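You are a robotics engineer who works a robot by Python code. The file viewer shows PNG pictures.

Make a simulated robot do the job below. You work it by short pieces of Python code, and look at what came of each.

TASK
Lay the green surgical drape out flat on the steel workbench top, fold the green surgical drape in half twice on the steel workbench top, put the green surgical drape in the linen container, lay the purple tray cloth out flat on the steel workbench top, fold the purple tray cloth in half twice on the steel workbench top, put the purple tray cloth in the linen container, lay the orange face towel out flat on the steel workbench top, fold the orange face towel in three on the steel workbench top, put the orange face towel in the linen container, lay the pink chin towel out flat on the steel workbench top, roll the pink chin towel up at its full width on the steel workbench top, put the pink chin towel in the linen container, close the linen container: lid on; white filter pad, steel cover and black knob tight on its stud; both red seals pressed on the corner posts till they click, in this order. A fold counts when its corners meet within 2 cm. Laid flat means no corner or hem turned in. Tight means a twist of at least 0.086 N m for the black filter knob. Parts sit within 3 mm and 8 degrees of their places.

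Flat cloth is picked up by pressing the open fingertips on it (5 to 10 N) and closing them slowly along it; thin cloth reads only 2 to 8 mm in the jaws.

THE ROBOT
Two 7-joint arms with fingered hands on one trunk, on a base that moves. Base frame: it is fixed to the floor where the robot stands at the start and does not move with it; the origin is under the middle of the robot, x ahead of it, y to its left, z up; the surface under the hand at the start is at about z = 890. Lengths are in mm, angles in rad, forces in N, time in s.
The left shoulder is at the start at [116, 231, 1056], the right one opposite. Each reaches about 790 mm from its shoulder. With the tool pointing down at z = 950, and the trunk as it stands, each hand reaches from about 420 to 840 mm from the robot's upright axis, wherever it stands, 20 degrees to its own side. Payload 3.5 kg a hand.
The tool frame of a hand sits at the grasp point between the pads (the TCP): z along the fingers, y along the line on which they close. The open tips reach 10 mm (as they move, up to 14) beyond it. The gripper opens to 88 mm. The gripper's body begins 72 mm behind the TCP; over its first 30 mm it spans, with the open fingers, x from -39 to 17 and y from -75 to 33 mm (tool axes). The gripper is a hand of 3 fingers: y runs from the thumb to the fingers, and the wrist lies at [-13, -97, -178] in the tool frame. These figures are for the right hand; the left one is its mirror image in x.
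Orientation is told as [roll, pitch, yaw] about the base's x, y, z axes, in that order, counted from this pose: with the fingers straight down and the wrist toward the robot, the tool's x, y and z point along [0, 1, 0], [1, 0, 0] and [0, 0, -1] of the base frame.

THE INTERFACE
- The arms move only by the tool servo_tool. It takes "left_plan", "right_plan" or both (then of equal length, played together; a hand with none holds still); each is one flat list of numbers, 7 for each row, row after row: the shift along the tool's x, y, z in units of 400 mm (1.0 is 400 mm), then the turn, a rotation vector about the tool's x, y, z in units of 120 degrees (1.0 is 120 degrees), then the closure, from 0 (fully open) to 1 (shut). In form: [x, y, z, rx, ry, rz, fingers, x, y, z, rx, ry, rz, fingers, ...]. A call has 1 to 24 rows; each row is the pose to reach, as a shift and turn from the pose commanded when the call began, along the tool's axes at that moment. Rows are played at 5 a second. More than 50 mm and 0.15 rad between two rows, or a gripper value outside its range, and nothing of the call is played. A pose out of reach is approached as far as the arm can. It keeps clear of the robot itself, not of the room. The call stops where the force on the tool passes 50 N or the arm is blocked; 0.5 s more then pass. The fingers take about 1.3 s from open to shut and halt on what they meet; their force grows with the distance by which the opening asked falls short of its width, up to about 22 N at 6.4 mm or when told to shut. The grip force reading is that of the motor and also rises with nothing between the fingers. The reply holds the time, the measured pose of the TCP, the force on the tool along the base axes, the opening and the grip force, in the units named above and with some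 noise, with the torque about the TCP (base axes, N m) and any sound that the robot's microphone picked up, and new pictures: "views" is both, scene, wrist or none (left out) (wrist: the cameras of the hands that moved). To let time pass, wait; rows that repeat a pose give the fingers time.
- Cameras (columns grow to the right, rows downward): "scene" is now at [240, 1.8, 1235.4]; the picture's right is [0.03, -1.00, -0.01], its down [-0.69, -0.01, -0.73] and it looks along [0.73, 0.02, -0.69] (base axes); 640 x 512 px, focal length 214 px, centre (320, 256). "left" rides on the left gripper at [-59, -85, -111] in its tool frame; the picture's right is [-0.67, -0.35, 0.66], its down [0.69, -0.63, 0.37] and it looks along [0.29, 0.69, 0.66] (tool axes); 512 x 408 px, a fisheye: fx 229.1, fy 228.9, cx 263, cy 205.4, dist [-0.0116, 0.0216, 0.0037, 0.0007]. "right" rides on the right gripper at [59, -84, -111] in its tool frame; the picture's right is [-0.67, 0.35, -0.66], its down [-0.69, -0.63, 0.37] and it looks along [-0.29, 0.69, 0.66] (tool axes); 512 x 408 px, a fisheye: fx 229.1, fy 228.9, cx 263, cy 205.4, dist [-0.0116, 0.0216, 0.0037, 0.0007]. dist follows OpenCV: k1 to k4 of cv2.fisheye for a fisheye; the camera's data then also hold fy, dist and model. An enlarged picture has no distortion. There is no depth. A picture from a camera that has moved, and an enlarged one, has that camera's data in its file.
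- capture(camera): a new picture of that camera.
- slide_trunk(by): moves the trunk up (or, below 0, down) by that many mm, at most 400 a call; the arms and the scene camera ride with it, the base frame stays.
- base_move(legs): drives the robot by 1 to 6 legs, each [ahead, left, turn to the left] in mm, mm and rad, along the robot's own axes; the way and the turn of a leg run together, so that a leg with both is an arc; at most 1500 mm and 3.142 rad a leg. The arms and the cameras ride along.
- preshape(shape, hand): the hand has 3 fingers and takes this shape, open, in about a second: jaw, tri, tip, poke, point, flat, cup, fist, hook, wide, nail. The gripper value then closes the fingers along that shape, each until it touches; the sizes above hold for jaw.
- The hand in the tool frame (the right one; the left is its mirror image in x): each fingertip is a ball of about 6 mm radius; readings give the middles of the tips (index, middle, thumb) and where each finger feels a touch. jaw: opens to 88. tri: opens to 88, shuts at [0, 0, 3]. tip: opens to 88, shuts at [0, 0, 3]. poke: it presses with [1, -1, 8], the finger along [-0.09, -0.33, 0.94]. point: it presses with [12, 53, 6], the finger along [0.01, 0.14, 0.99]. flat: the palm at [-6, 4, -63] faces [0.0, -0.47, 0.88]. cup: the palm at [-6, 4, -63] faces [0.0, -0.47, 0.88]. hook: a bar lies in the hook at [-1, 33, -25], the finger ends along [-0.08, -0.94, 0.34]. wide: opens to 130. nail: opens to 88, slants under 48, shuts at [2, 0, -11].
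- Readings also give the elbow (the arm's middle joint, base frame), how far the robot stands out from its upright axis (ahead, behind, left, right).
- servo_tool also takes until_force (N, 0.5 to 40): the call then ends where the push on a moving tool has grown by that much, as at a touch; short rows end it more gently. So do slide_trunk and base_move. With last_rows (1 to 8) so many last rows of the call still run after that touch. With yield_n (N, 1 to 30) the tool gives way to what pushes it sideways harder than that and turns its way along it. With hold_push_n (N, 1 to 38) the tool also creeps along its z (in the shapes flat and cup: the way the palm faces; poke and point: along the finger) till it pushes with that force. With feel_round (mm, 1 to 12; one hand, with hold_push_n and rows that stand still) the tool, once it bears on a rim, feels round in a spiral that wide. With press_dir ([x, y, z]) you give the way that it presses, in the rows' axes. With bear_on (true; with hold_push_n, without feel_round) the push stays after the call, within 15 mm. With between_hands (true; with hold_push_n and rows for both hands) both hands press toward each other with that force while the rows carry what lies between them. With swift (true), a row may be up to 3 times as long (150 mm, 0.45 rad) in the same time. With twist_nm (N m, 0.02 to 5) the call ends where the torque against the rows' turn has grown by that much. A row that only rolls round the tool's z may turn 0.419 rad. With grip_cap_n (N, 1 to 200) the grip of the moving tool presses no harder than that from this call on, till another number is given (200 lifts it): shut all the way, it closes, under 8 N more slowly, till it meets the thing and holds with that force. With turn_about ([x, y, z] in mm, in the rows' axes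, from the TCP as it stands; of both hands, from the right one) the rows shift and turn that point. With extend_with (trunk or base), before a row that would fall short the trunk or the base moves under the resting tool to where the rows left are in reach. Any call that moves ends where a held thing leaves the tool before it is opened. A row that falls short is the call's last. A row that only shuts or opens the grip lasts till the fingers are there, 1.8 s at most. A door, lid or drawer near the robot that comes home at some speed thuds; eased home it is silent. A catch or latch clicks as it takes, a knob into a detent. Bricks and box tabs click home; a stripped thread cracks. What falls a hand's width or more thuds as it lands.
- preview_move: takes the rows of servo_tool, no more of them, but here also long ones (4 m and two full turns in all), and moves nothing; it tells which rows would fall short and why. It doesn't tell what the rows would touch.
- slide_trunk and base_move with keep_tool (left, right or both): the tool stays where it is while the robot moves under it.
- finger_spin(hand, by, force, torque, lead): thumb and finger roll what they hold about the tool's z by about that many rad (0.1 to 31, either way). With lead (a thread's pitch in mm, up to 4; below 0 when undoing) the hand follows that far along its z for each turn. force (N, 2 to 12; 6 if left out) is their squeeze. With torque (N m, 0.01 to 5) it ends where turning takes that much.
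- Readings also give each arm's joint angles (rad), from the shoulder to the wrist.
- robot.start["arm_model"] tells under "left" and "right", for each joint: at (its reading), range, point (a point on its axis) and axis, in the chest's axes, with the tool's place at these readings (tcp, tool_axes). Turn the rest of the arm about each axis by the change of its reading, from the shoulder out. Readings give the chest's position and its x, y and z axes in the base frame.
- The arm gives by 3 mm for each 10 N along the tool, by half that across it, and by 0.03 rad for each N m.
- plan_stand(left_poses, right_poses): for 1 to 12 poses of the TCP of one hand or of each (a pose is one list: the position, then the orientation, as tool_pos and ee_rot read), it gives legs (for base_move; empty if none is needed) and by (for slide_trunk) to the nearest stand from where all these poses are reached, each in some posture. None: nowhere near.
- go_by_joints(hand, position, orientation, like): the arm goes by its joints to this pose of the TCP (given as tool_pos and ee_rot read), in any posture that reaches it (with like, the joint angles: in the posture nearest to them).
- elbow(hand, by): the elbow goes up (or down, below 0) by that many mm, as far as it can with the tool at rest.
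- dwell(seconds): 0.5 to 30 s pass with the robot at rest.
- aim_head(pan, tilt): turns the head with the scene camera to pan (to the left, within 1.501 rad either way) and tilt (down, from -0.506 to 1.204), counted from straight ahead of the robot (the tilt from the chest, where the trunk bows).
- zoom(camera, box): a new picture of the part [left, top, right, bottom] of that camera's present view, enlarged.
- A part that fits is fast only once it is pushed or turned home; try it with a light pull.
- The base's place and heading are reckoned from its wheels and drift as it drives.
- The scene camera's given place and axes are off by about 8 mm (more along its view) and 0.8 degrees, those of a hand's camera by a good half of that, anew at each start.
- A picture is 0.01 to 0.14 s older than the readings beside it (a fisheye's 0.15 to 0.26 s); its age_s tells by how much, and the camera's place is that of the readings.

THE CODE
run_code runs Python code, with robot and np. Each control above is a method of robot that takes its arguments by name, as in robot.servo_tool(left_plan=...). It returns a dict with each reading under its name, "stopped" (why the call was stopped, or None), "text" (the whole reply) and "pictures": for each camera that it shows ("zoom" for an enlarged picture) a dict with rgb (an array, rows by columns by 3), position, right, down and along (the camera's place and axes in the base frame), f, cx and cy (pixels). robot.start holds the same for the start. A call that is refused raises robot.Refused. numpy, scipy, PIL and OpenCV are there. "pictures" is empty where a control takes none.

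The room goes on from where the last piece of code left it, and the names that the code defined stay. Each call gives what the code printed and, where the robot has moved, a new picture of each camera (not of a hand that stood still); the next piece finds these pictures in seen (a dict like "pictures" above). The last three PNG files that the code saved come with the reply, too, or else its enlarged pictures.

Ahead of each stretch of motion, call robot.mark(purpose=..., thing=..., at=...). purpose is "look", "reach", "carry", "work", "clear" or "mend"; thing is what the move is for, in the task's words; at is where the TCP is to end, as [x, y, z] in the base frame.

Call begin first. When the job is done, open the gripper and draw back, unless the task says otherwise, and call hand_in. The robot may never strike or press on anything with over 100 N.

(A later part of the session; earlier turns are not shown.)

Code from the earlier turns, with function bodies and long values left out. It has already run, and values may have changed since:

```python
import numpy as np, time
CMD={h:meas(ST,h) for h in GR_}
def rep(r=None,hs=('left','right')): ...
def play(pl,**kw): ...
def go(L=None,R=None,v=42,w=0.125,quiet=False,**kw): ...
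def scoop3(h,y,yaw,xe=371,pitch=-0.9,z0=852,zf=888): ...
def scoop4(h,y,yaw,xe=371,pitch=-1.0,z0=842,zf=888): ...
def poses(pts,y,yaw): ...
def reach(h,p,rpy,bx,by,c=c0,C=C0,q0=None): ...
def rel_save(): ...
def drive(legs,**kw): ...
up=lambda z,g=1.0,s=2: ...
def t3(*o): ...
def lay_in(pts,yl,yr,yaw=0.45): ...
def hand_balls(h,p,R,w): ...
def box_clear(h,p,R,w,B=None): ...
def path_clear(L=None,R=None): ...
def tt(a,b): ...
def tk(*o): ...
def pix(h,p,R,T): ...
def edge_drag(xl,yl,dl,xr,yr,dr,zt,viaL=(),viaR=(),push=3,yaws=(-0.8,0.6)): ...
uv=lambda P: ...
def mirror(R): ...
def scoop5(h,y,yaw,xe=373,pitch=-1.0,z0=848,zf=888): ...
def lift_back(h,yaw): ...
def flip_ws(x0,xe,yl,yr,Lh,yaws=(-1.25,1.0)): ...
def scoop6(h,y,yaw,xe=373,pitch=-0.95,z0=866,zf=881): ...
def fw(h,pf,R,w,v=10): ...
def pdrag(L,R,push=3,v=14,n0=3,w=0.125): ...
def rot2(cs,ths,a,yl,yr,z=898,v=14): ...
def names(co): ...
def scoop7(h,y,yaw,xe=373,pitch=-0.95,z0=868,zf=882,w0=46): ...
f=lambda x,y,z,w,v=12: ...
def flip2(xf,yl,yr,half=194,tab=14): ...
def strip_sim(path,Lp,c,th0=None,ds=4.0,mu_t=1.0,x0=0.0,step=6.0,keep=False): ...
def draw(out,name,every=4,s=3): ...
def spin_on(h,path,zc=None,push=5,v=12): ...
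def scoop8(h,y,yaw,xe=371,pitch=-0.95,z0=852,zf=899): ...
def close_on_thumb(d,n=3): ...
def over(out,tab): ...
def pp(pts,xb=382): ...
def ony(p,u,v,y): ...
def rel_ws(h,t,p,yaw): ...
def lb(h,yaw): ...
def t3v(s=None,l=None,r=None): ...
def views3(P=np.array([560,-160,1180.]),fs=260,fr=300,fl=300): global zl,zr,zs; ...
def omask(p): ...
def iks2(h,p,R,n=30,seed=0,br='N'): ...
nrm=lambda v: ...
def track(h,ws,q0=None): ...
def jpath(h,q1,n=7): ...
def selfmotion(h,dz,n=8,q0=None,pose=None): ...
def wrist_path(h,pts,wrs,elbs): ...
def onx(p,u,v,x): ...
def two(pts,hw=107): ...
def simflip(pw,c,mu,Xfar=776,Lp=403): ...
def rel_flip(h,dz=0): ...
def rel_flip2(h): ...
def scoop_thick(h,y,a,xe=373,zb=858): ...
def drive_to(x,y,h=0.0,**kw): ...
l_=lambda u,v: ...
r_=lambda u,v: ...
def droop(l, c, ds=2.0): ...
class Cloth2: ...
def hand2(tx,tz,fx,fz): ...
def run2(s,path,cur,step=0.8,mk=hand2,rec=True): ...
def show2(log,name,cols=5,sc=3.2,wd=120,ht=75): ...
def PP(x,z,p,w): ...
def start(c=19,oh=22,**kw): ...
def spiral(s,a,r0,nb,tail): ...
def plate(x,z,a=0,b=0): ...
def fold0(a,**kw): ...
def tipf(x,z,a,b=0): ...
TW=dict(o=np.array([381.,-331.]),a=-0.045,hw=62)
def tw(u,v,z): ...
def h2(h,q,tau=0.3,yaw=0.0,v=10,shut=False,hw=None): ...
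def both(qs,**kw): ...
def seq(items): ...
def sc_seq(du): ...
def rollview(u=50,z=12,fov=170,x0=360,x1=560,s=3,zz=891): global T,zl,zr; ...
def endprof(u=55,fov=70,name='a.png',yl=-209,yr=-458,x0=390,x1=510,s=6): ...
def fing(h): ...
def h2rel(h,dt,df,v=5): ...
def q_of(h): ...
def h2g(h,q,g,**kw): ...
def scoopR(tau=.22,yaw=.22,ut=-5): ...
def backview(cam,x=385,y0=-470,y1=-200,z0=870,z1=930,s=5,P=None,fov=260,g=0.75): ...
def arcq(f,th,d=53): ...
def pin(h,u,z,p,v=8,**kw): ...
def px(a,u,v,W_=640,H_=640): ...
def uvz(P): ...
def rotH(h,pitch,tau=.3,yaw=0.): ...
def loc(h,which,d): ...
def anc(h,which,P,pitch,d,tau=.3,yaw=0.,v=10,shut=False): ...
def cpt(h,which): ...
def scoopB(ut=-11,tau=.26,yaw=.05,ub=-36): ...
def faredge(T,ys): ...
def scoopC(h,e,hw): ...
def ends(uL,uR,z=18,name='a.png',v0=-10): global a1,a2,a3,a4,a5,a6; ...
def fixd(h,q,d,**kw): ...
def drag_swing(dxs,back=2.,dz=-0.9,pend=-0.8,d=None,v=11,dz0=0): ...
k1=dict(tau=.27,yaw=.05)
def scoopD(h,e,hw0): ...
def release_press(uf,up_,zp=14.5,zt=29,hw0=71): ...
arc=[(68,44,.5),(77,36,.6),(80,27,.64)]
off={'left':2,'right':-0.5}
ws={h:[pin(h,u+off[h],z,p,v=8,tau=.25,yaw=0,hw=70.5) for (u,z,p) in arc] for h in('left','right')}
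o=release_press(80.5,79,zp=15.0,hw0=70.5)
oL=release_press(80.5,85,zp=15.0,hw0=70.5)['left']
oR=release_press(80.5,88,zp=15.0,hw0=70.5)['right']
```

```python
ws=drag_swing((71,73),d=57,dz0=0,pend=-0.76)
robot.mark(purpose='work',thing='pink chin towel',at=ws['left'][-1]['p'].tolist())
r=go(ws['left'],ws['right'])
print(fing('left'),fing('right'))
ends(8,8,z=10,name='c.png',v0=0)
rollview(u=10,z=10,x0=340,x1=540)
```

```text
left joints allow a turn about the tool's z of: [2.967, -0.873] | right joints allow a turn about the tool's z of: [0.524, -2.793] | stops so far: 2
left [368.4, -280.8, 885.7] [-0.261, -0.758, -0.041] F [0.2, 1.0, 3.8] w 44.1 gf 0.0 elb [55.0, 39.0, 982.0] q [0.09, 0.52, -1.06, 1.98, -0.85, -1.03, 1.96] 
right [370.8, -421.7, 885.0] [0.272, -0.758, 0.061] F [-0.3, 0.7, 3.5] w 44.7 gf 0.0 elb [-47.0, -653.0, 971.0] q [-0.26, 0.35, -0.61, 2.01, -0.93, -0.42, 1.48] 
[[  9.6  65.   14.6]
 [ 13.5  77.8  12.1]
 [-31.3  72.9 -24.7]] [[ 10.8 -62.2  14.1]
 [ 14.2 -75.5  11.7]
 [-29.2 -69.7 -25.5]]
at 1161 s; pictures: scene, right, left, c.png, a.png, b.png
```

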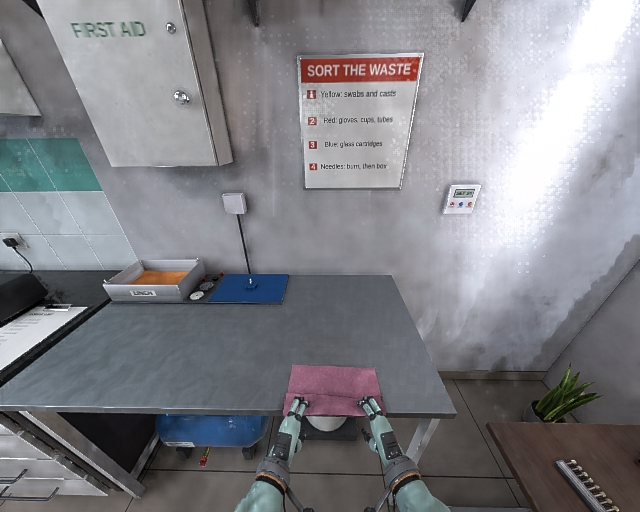

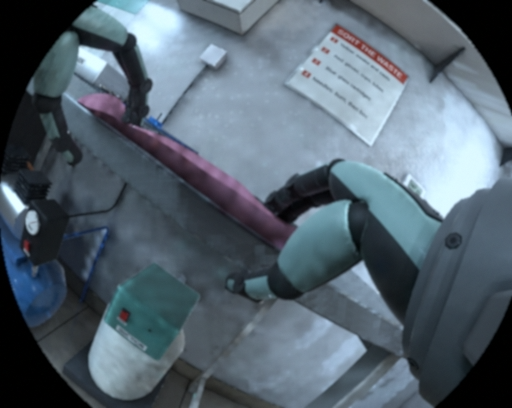

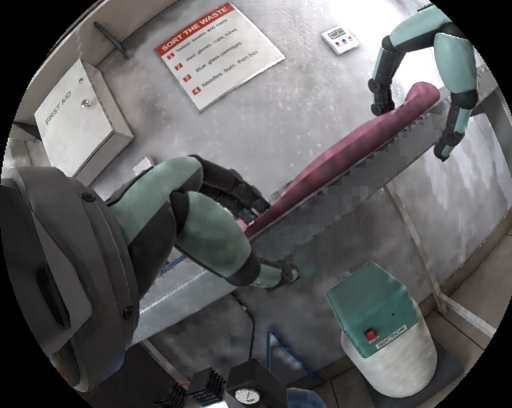

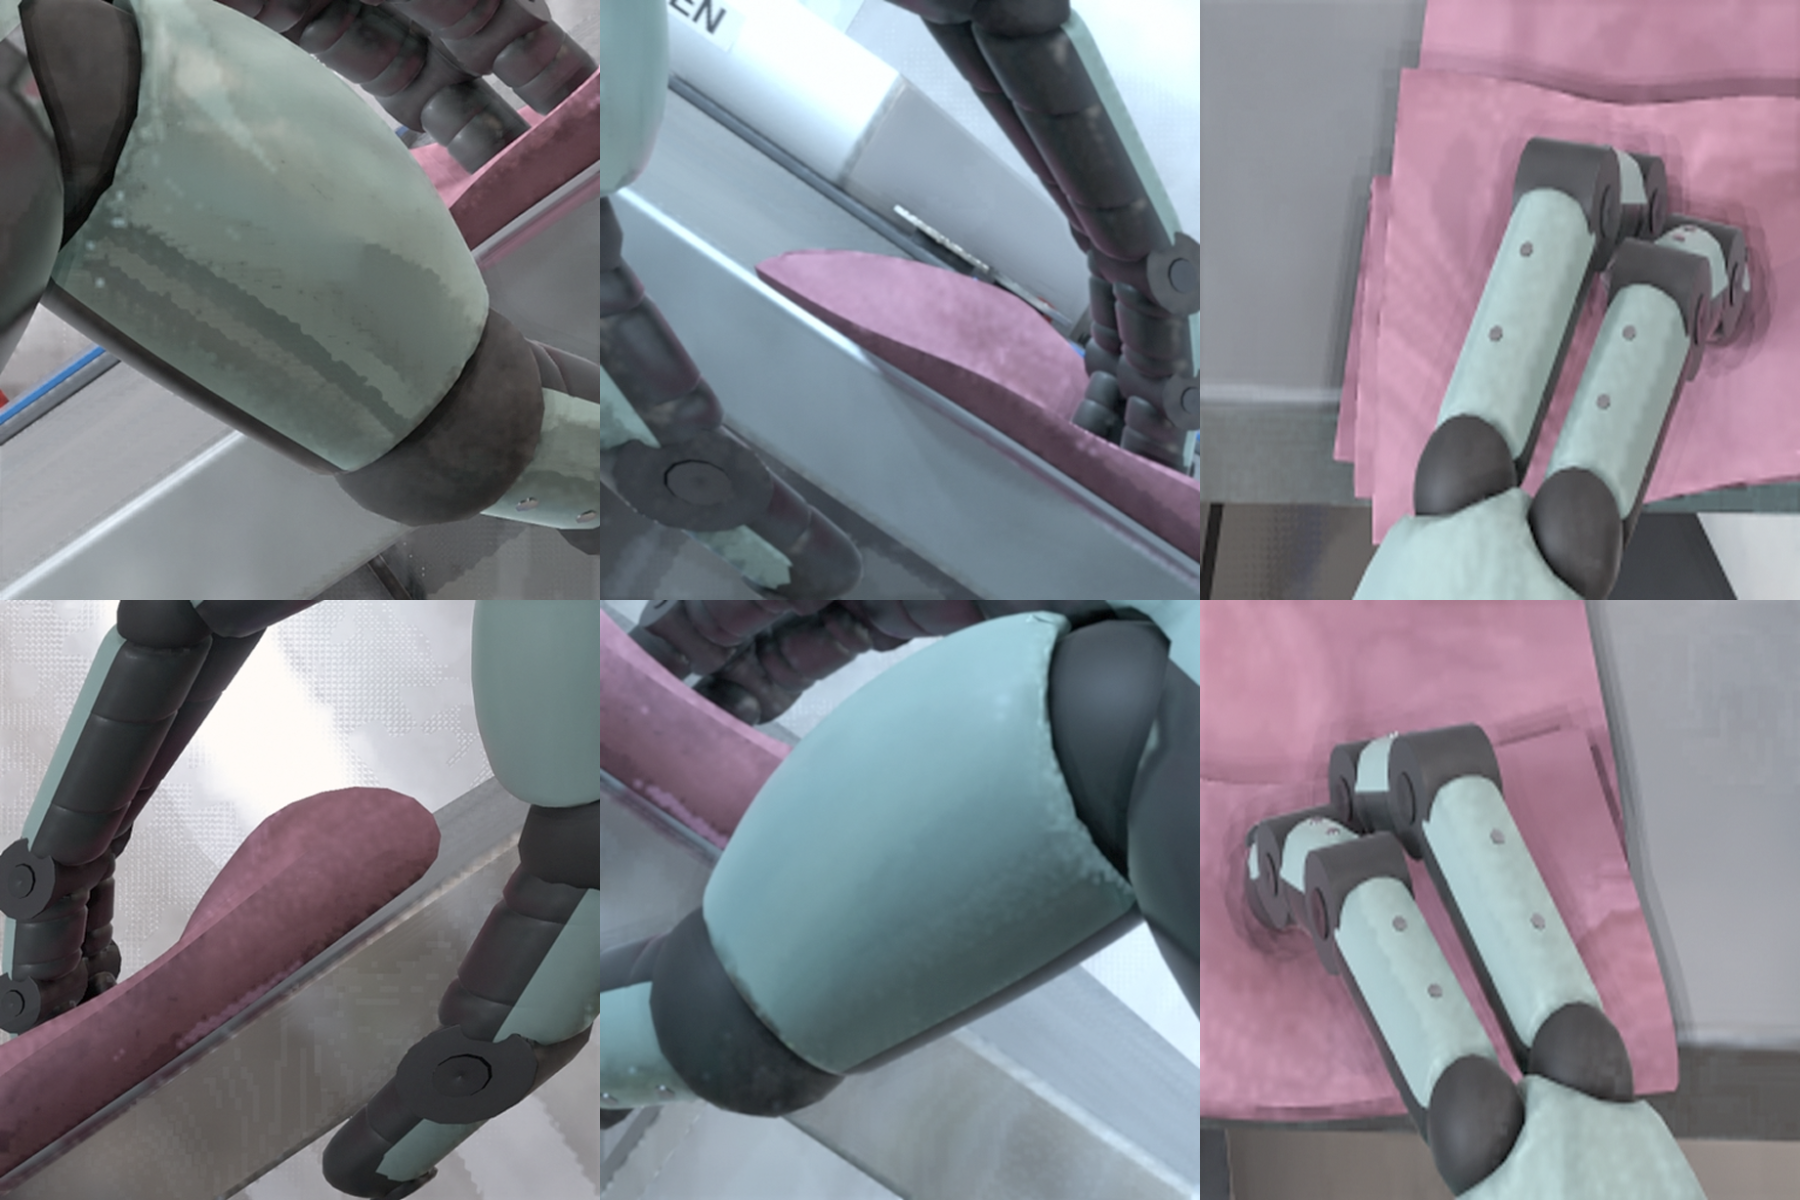

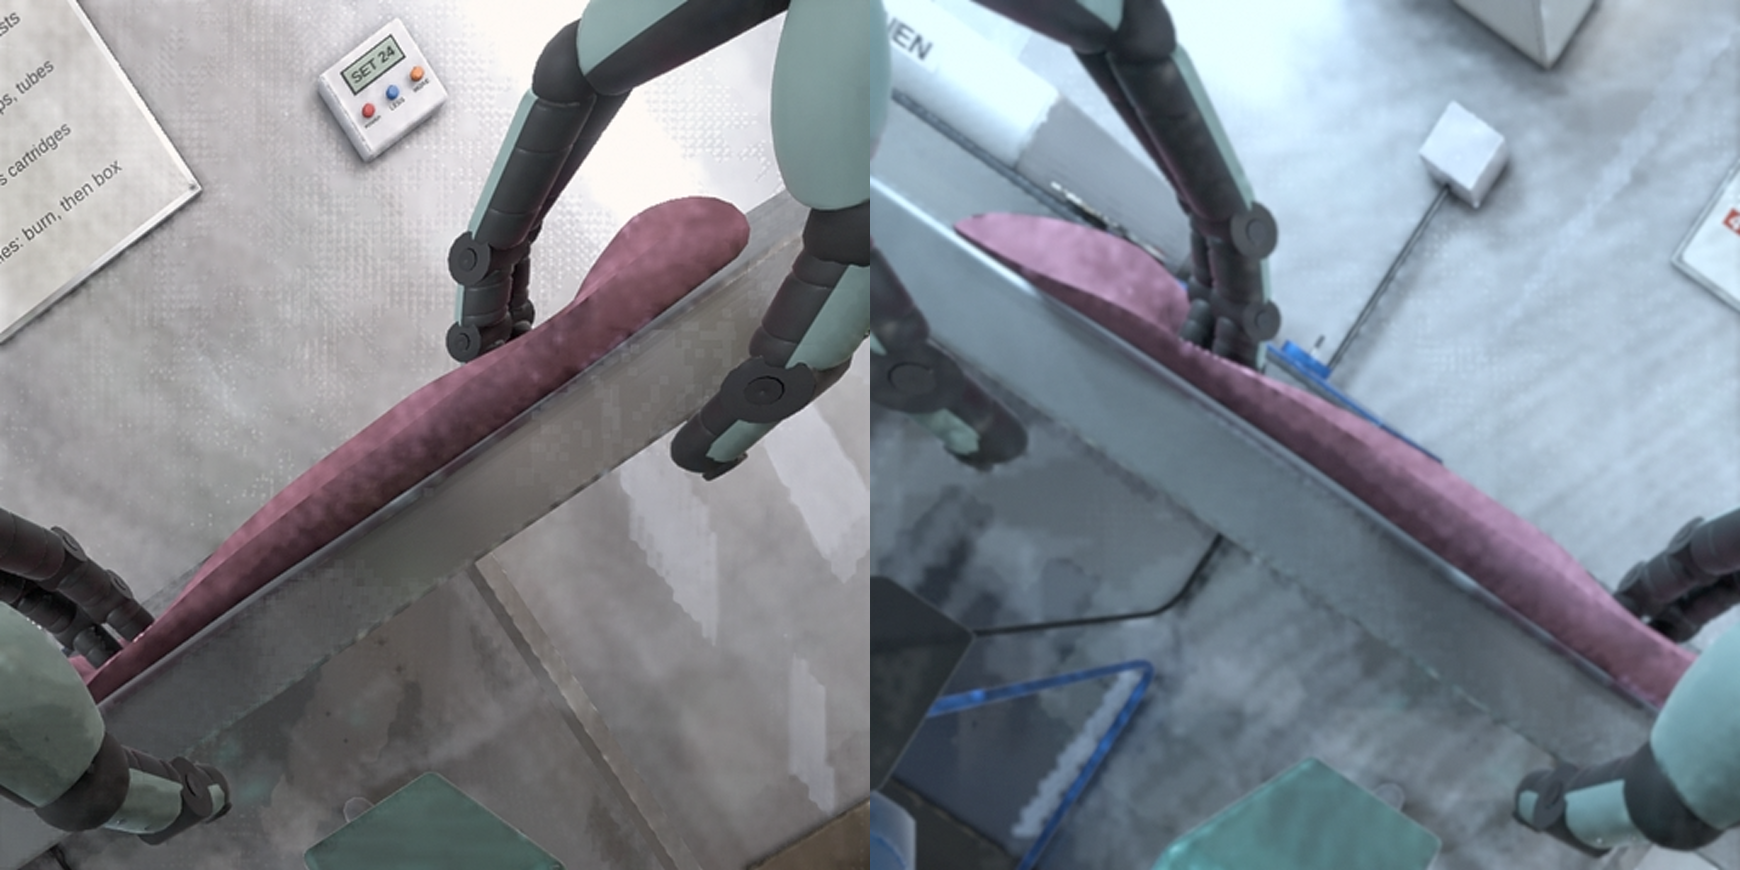

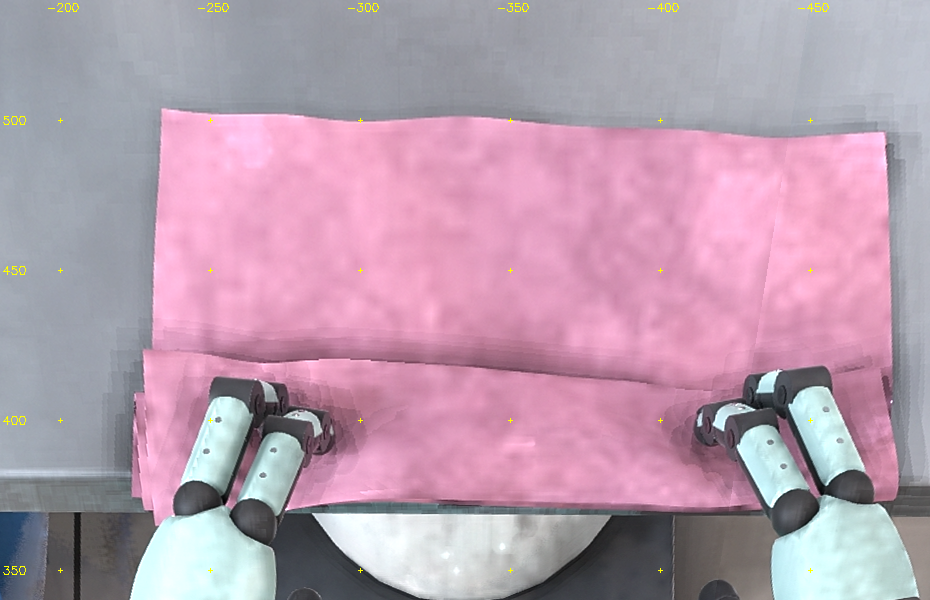

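```python
hw0=70.6;TW['hw']=69.5
def scoopE(h,e,hw0):
    return [fixd(h,np.array([-23,-23,18,17])+[e,0,e,0],57,v=9,hw=hw0,**k1),fixd(h,np.array([-12,-17,28,23])+[e,0,e,0],57,v=9,hw=(hw0+TW['hw'])/2,**k1),
            h2(h,np.array([-9,-6,21,28])+[e,0,e,0],v=9,**k1),h2(h,np.array([-8,3,13,27])+[e,0,e,0],v=6,**k1)]
robot.mark(purpose='reach',thing='pink chin towel',at=tw(2,69,15).tolist())
r=go(scoopE('left',0.5,hw0),scoopE('right',-0.3,hw0))
print(fing('left'),fing('right'))
ends(5,5,z=12,name='c.png',v0=0)
rollview(u=10,z=10,x0=340,x1=540)
```

```text
left joints allow a turn about the tool's z of: [3.316, -0.873] | right joints allow a turn about the tool's z of: [0.524, -3.84] | stops so far: 2
left [382.7, -281.5, 905.3] [-0.264, -0.853, -0.044] F [1.0, -0.1, -0.5] w 23.8 gf 6.0 elb [62.0, 38.0, 982.0] q [0.12, 0.52, -1.05, 1.97, -0.94, -1.02, 2.0] 
right [383.3, -423.2, 905.4] [0.274, -0.854, 0.055] F [0.1, -0.4, -0.1] w 22.7 gf 11.9 elb [-52.0, -638.0, 966.0] q [-0.28, 0.28, -0.55, 2.01, -1.14, -0.31, 1.56] 
[[14.5 64.6 27.3]
 [16.8 77.5 24.8]
 [-9.2 70.8  1.3]] [[ 13.1 -63.8  26.5]
 [ 16.7 -77.7  25.3]
 [ -8.7 -70.9   2.5]]
at 1164 s; pictures: scene, right, left, c.png, a.png, b.png
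```

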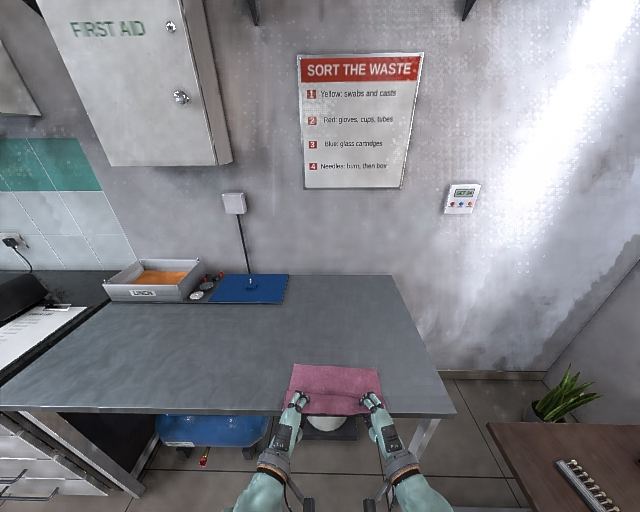

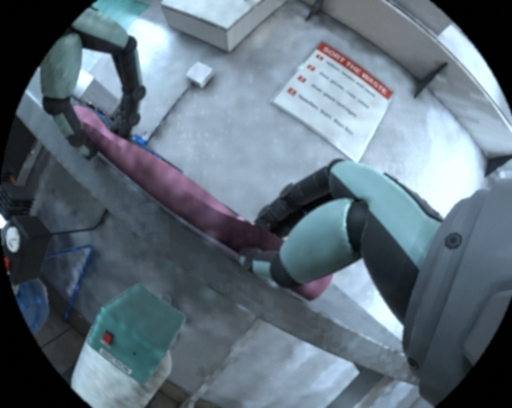

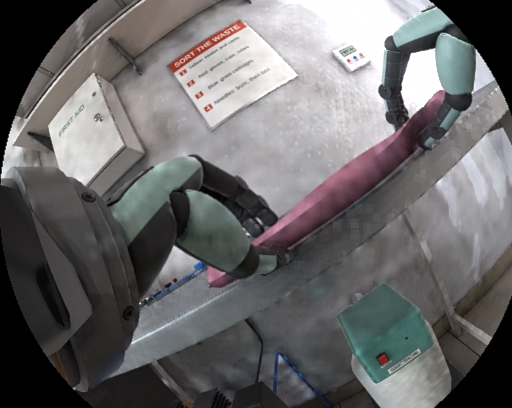

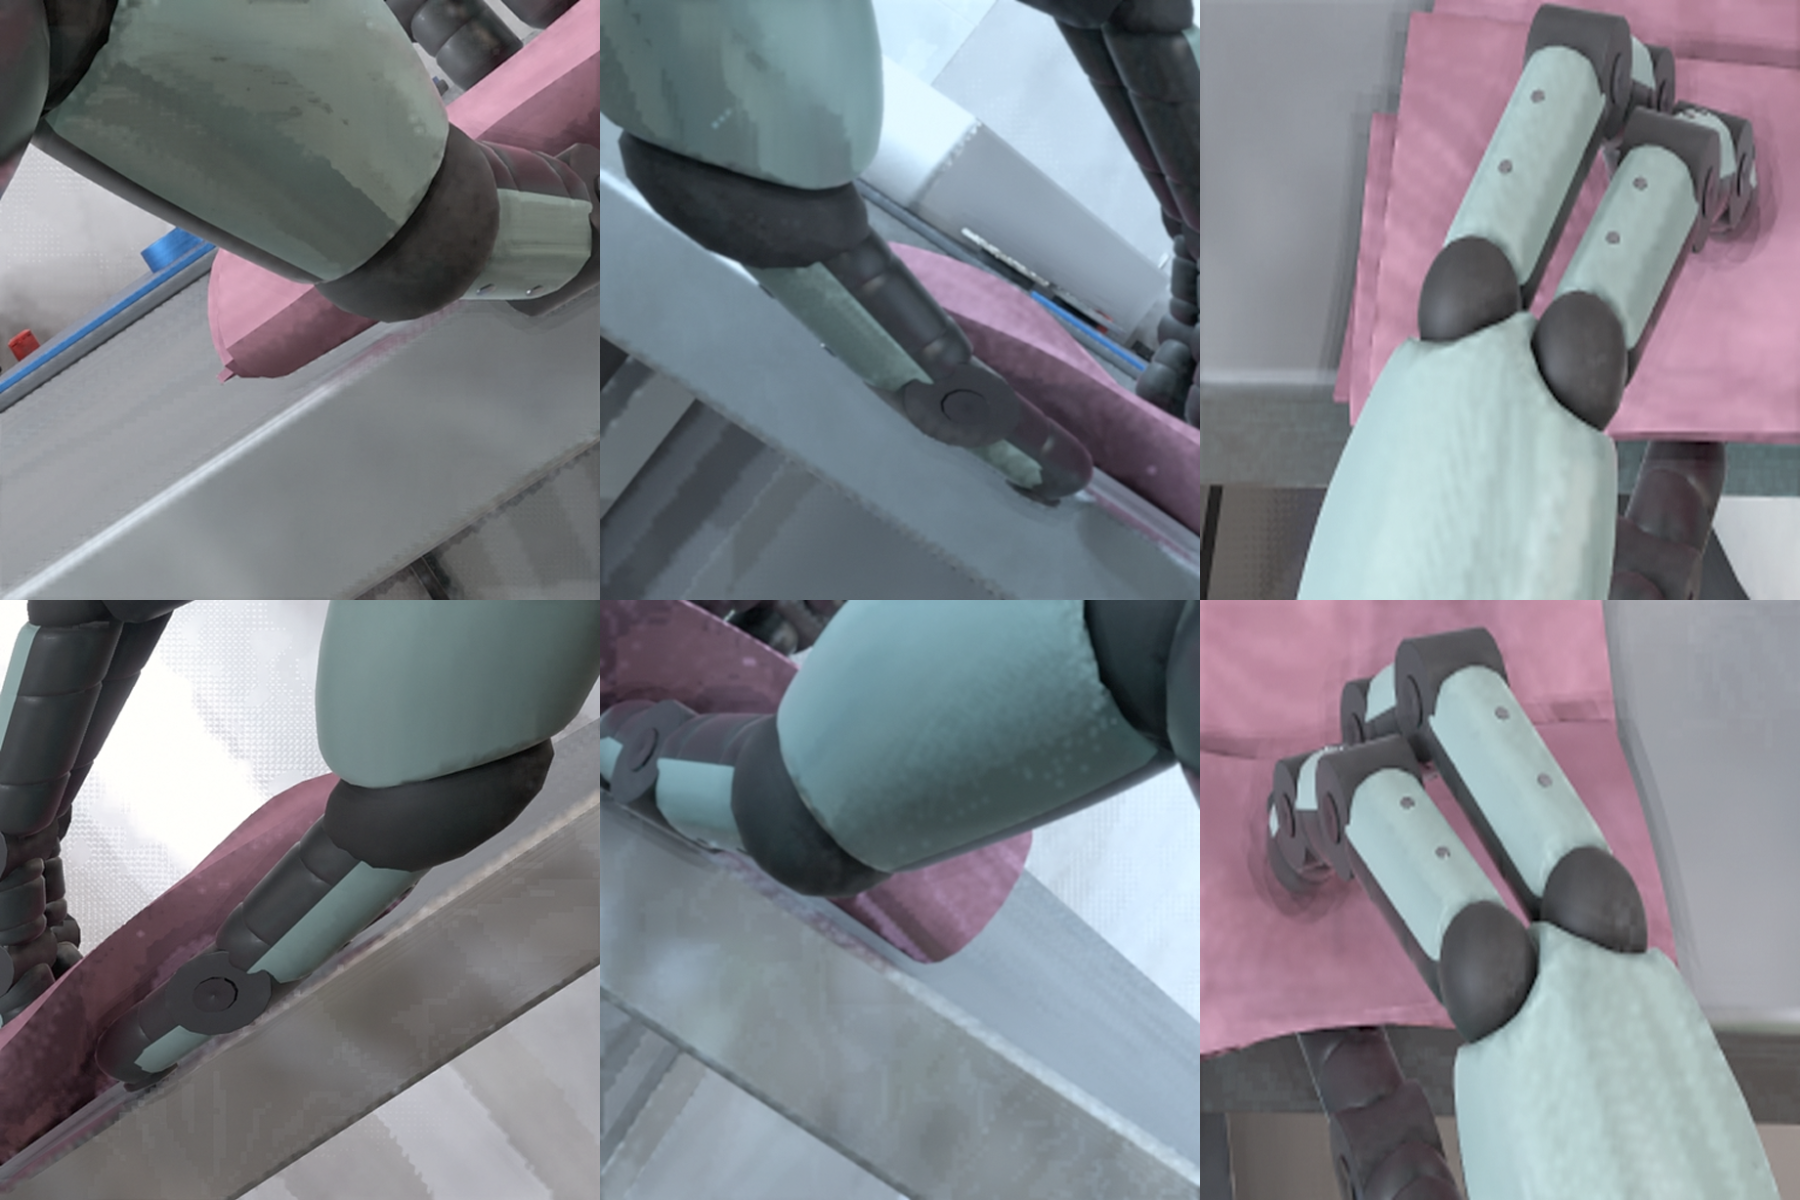

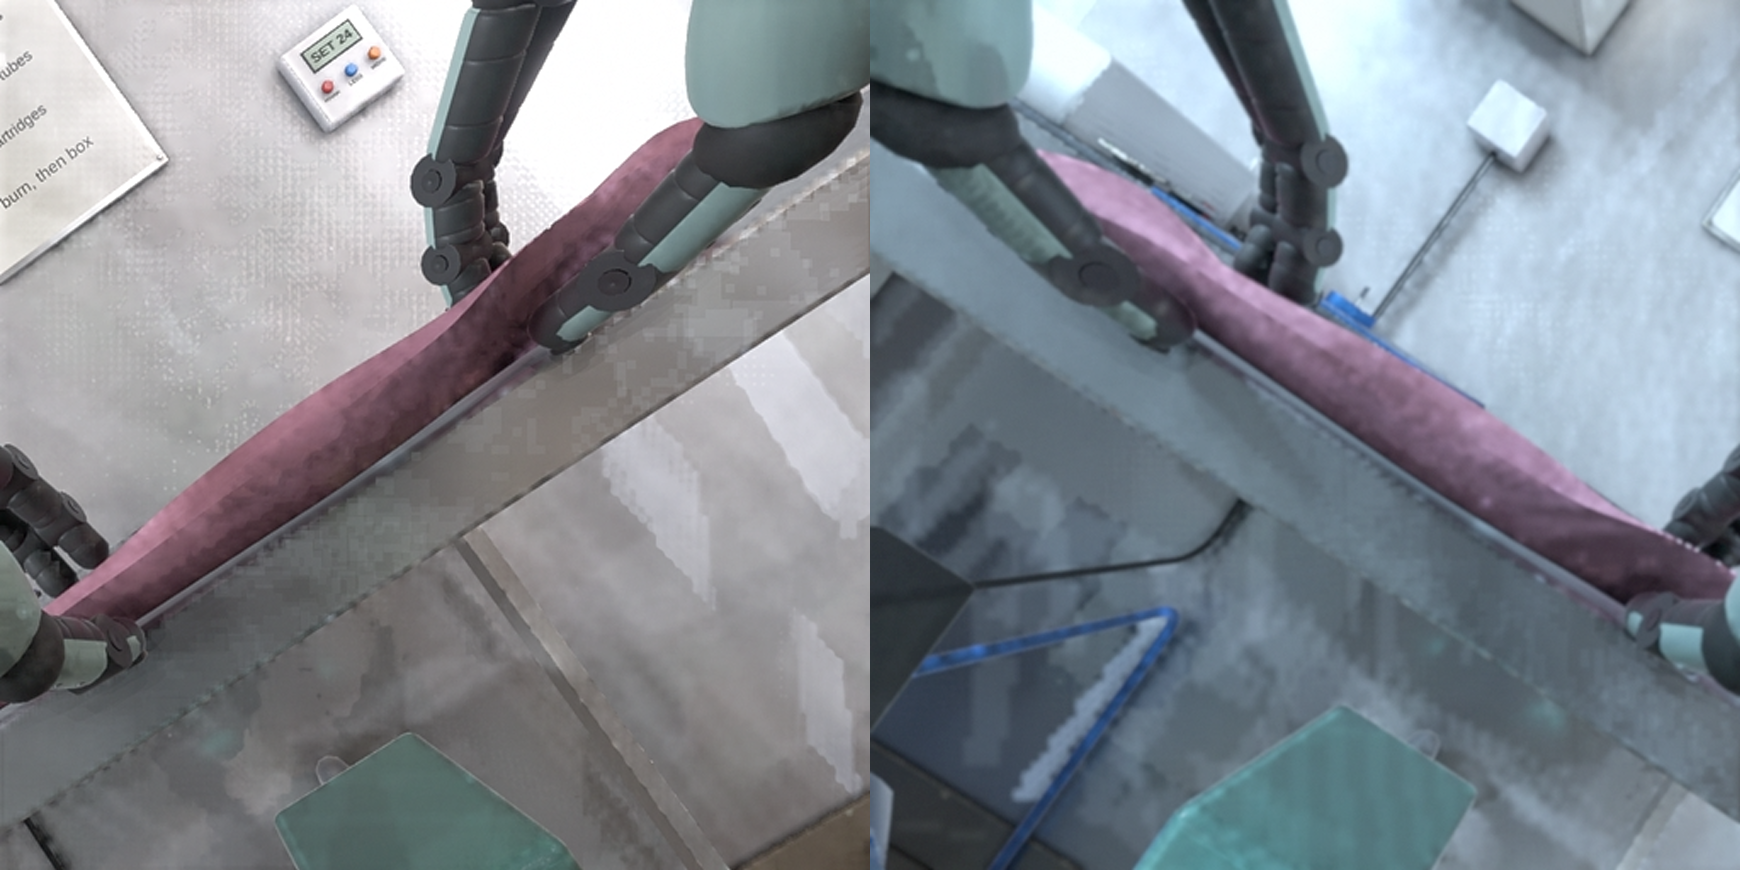

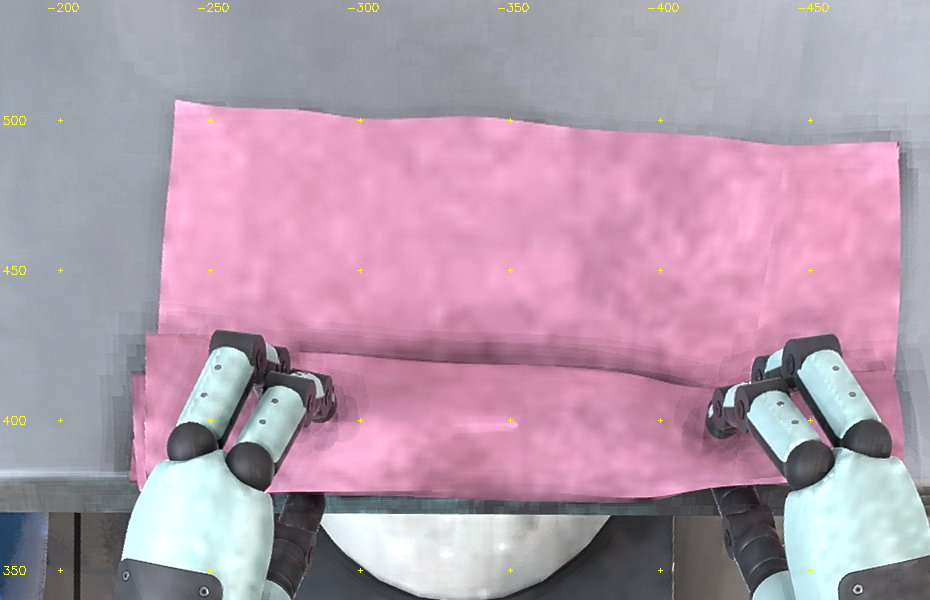

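```python
s_={'left':np.array([-0.5,0,-0.3]),'right':np.array([-1.0,0,-0.3])}
r=play({h:[(CMD[h][0]+s_[h],CMD[h][1],1.0)]*4 for h in('left','right')});rep(r)
print(fing('left'),fing('right'))
ends(5,5,z=12,name='c.png',v0=0)
rollview(u=10,z=10,x0=340,x1=540)
```

```text
left joints allow a turn about the tool's z of: [3.316, -0.873] | right joints allow a turn about the tool's z of: [0.524, -3.84] | stops so far: 2
left [381.9, -281.3, 904.5] [-0.264, -0.853, -0.044] F [0.3, 0.0, 2.1] w 0.1 gf 13.2 elb [62.0, 38.0, 982.0] q [0.11, 0.52, -1.05, 1.97, -0.94, -1.02, 2.01] 
right [381.3, -423.5, 905.5] [0.274, -0.854, 0.054] F [0.7, 1.3, 0.2] w 9.2 gf 5.4 elb [-56.0, -635.0, 967.0] q [-0.28, 0.28, -0.55, 2.01, -1.15, -0.31, 1.56] 
[[ 4.8 64.4 16.5]
 [10.6 77.6 14.7]
 [-4.9 70.4  4.1]] [[  6.1 -64.8  22.3]
 [ 10.4 -79.1  20.5]
 [ -4.  -71.2   8.5]]
at 1165 s; pictures: scene, right, left, c.png, a.png, b.png
```

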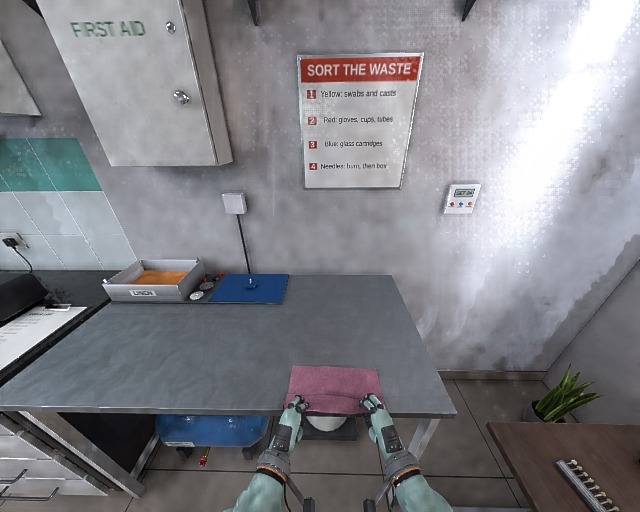

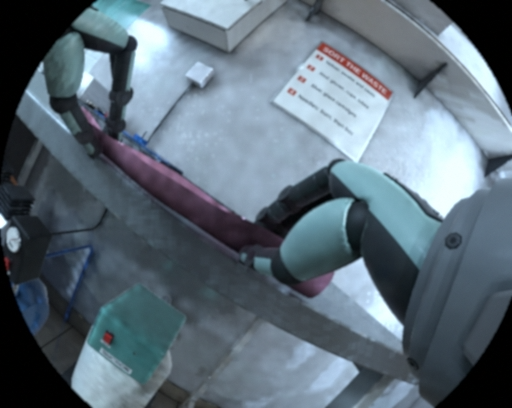

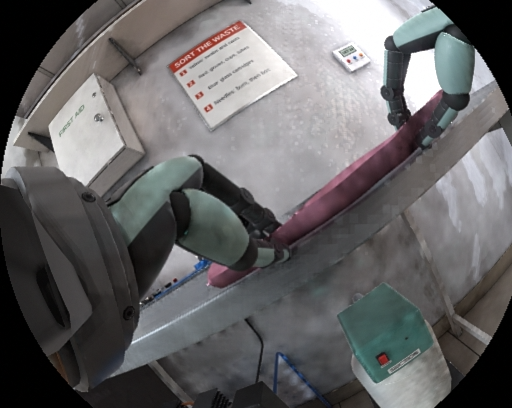

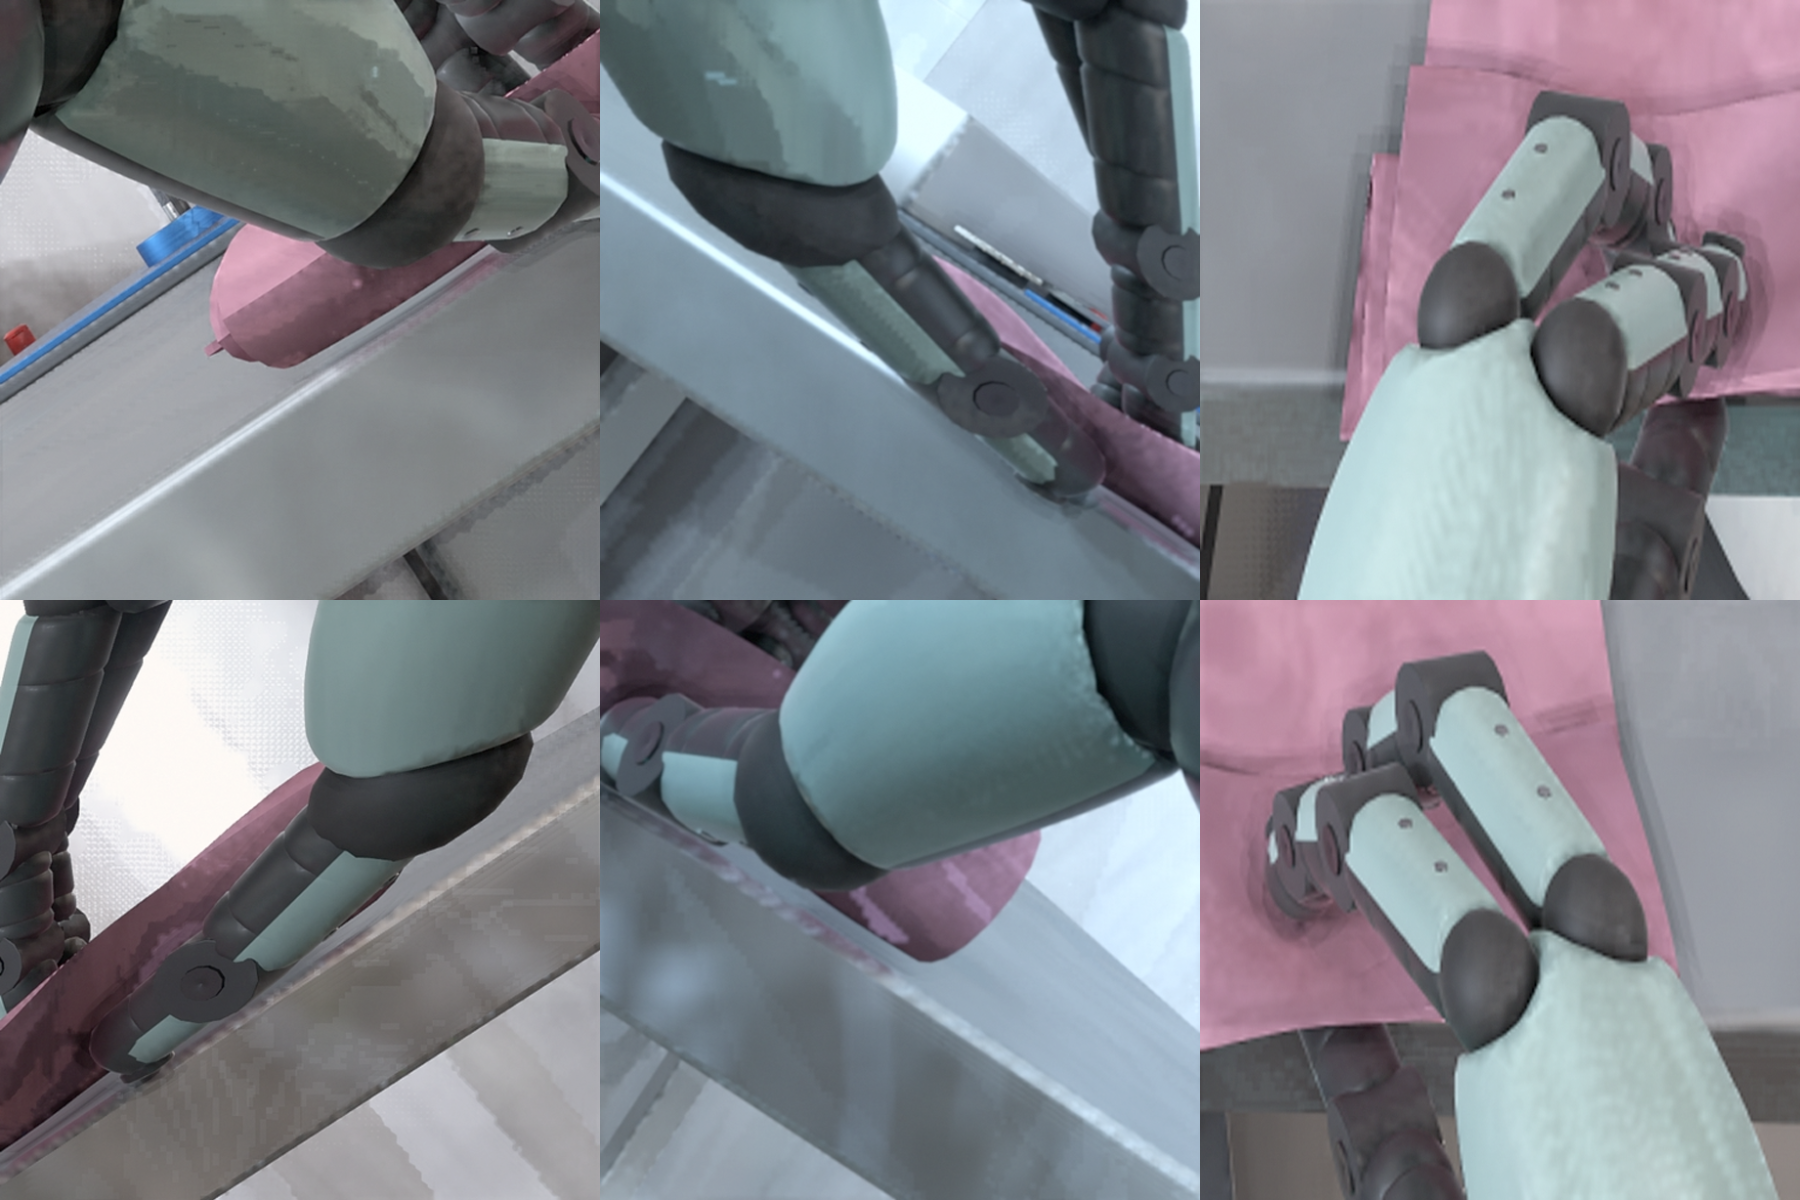

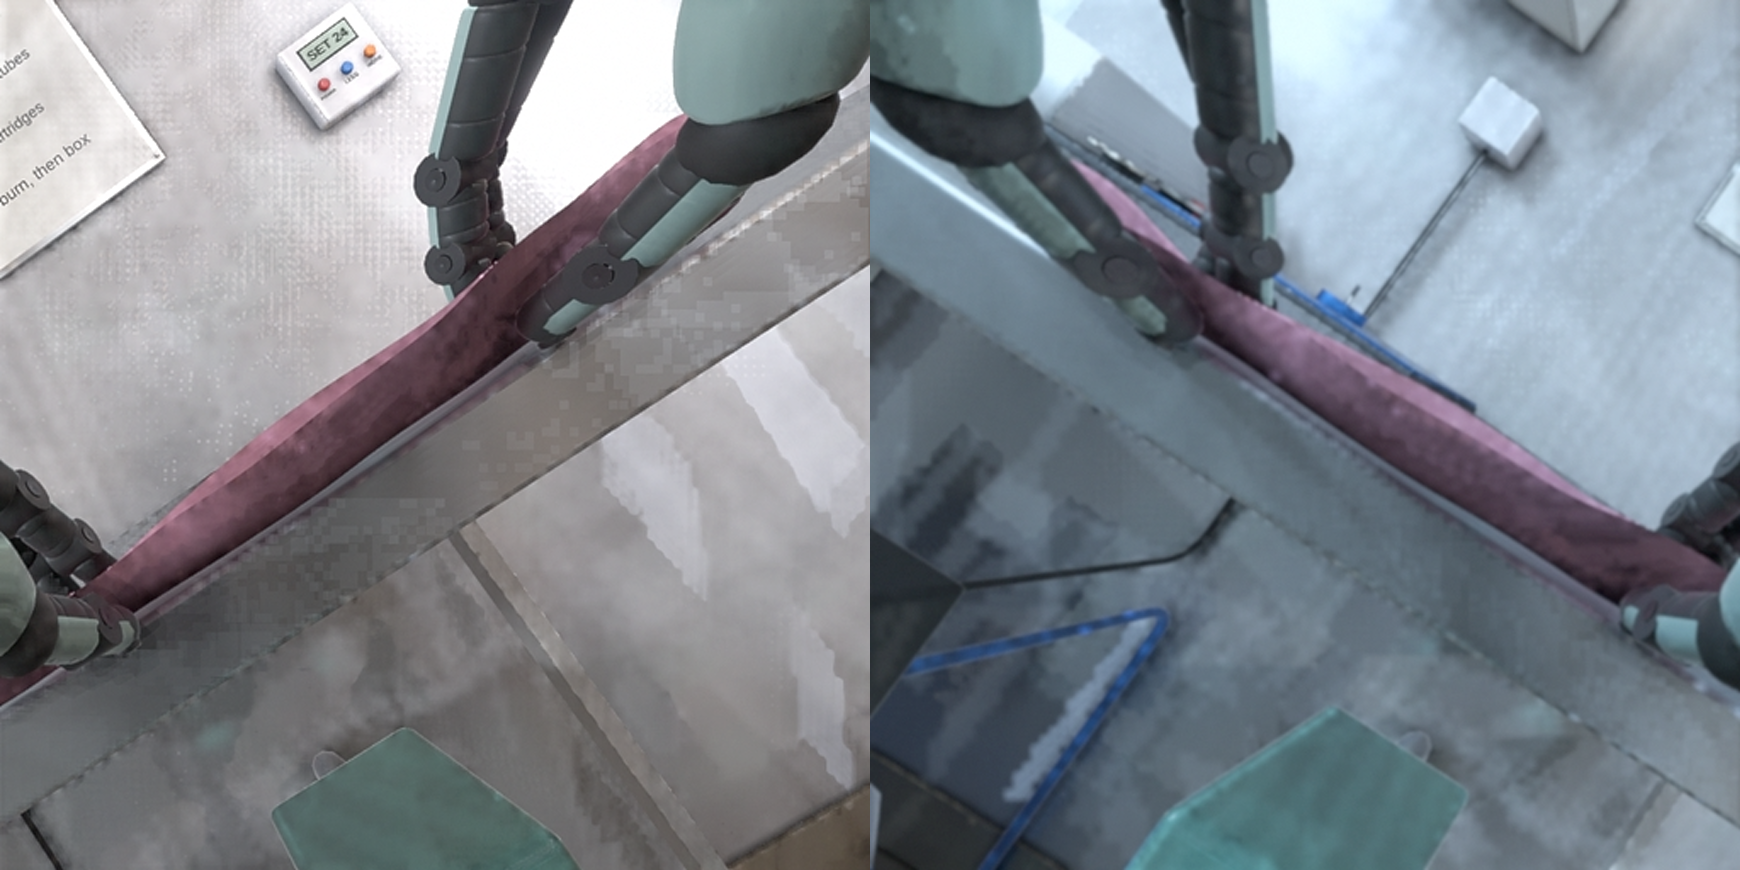

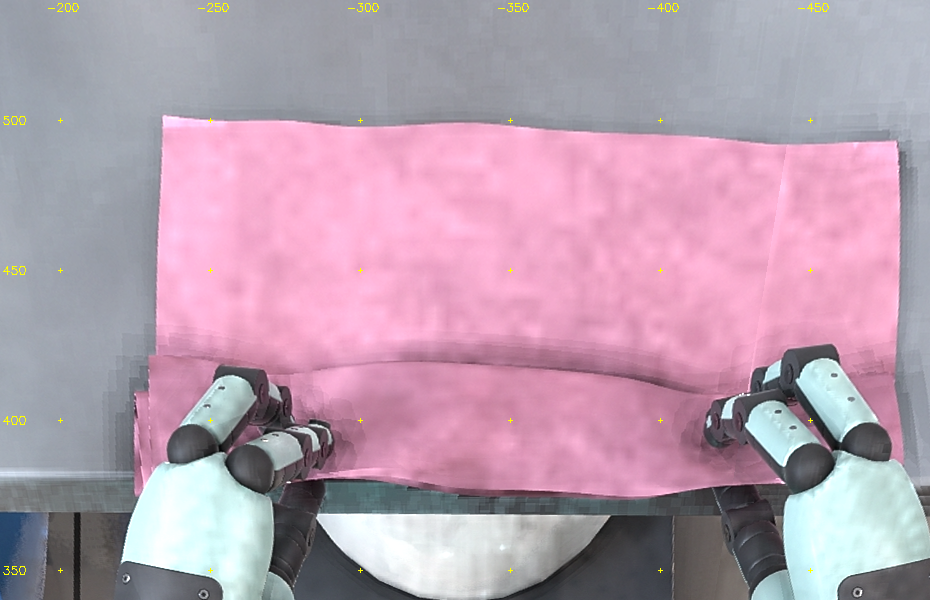

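```python
arc=[(11,25,-.5),(27,37,-.15),(48,43,.15)]
off={'left':1.5,'right':-1.5}
robot.mark(purpose='work',thing='pink chin towel',at=tw(50,70,43).tolist())
ws={h:[pin(h,u+off[h],z,p,v=9,tau=.25,yaw=yw,hw=70.5) for (u,z,p),yw in zip(arc,(.035,.015,0))] for h in('left','right')}
r=go(ws['left'],ws['right'])
print(fing('left'),fing('right'))
ends(45,42,z=22,name='c.png',v0=0)
rollview(u=45,z=20,x0=340,x1=540)
```

```text
left joints allow a turn about the tool's z of: [5.236, -0.698] | right joints allow a turn about the tool's z of: [0.698, -5.236] | stops so far: 2
left [430.8, -280.6, 932.9] [-0.25, 0.153, 0.01] F [0.3, -0.9, 0.0] w 0.1 gf 13.1 elb [174.0, -43.0, 991.0] q [0.46, 0.25, -0.53, 1.95, 0.91, -1.97, 1.53] 
right [430.3, -422.0, 933.3] [0.256, 0.153, 0.011] F [0.2, 1.4, -0.3] w 3.6 gf 5.9 elb [151.0, -628.0, 982.0] q [0.36, 0.26, -0.38, 2.0, 0.96, -1.98, 1.36] 
[[50.2 67.7 41.4]
 [52.6 78.7 37.7]
 [37.3 71.8 42.2]] [[ 54.9 -64.6  41.3]
 [ 56.3 -79.4  38. ]
 [ 39.4 -69.5  43.3]]
at 1168 s; pictures: scene, right, left, c.png, a.png, b.png
```

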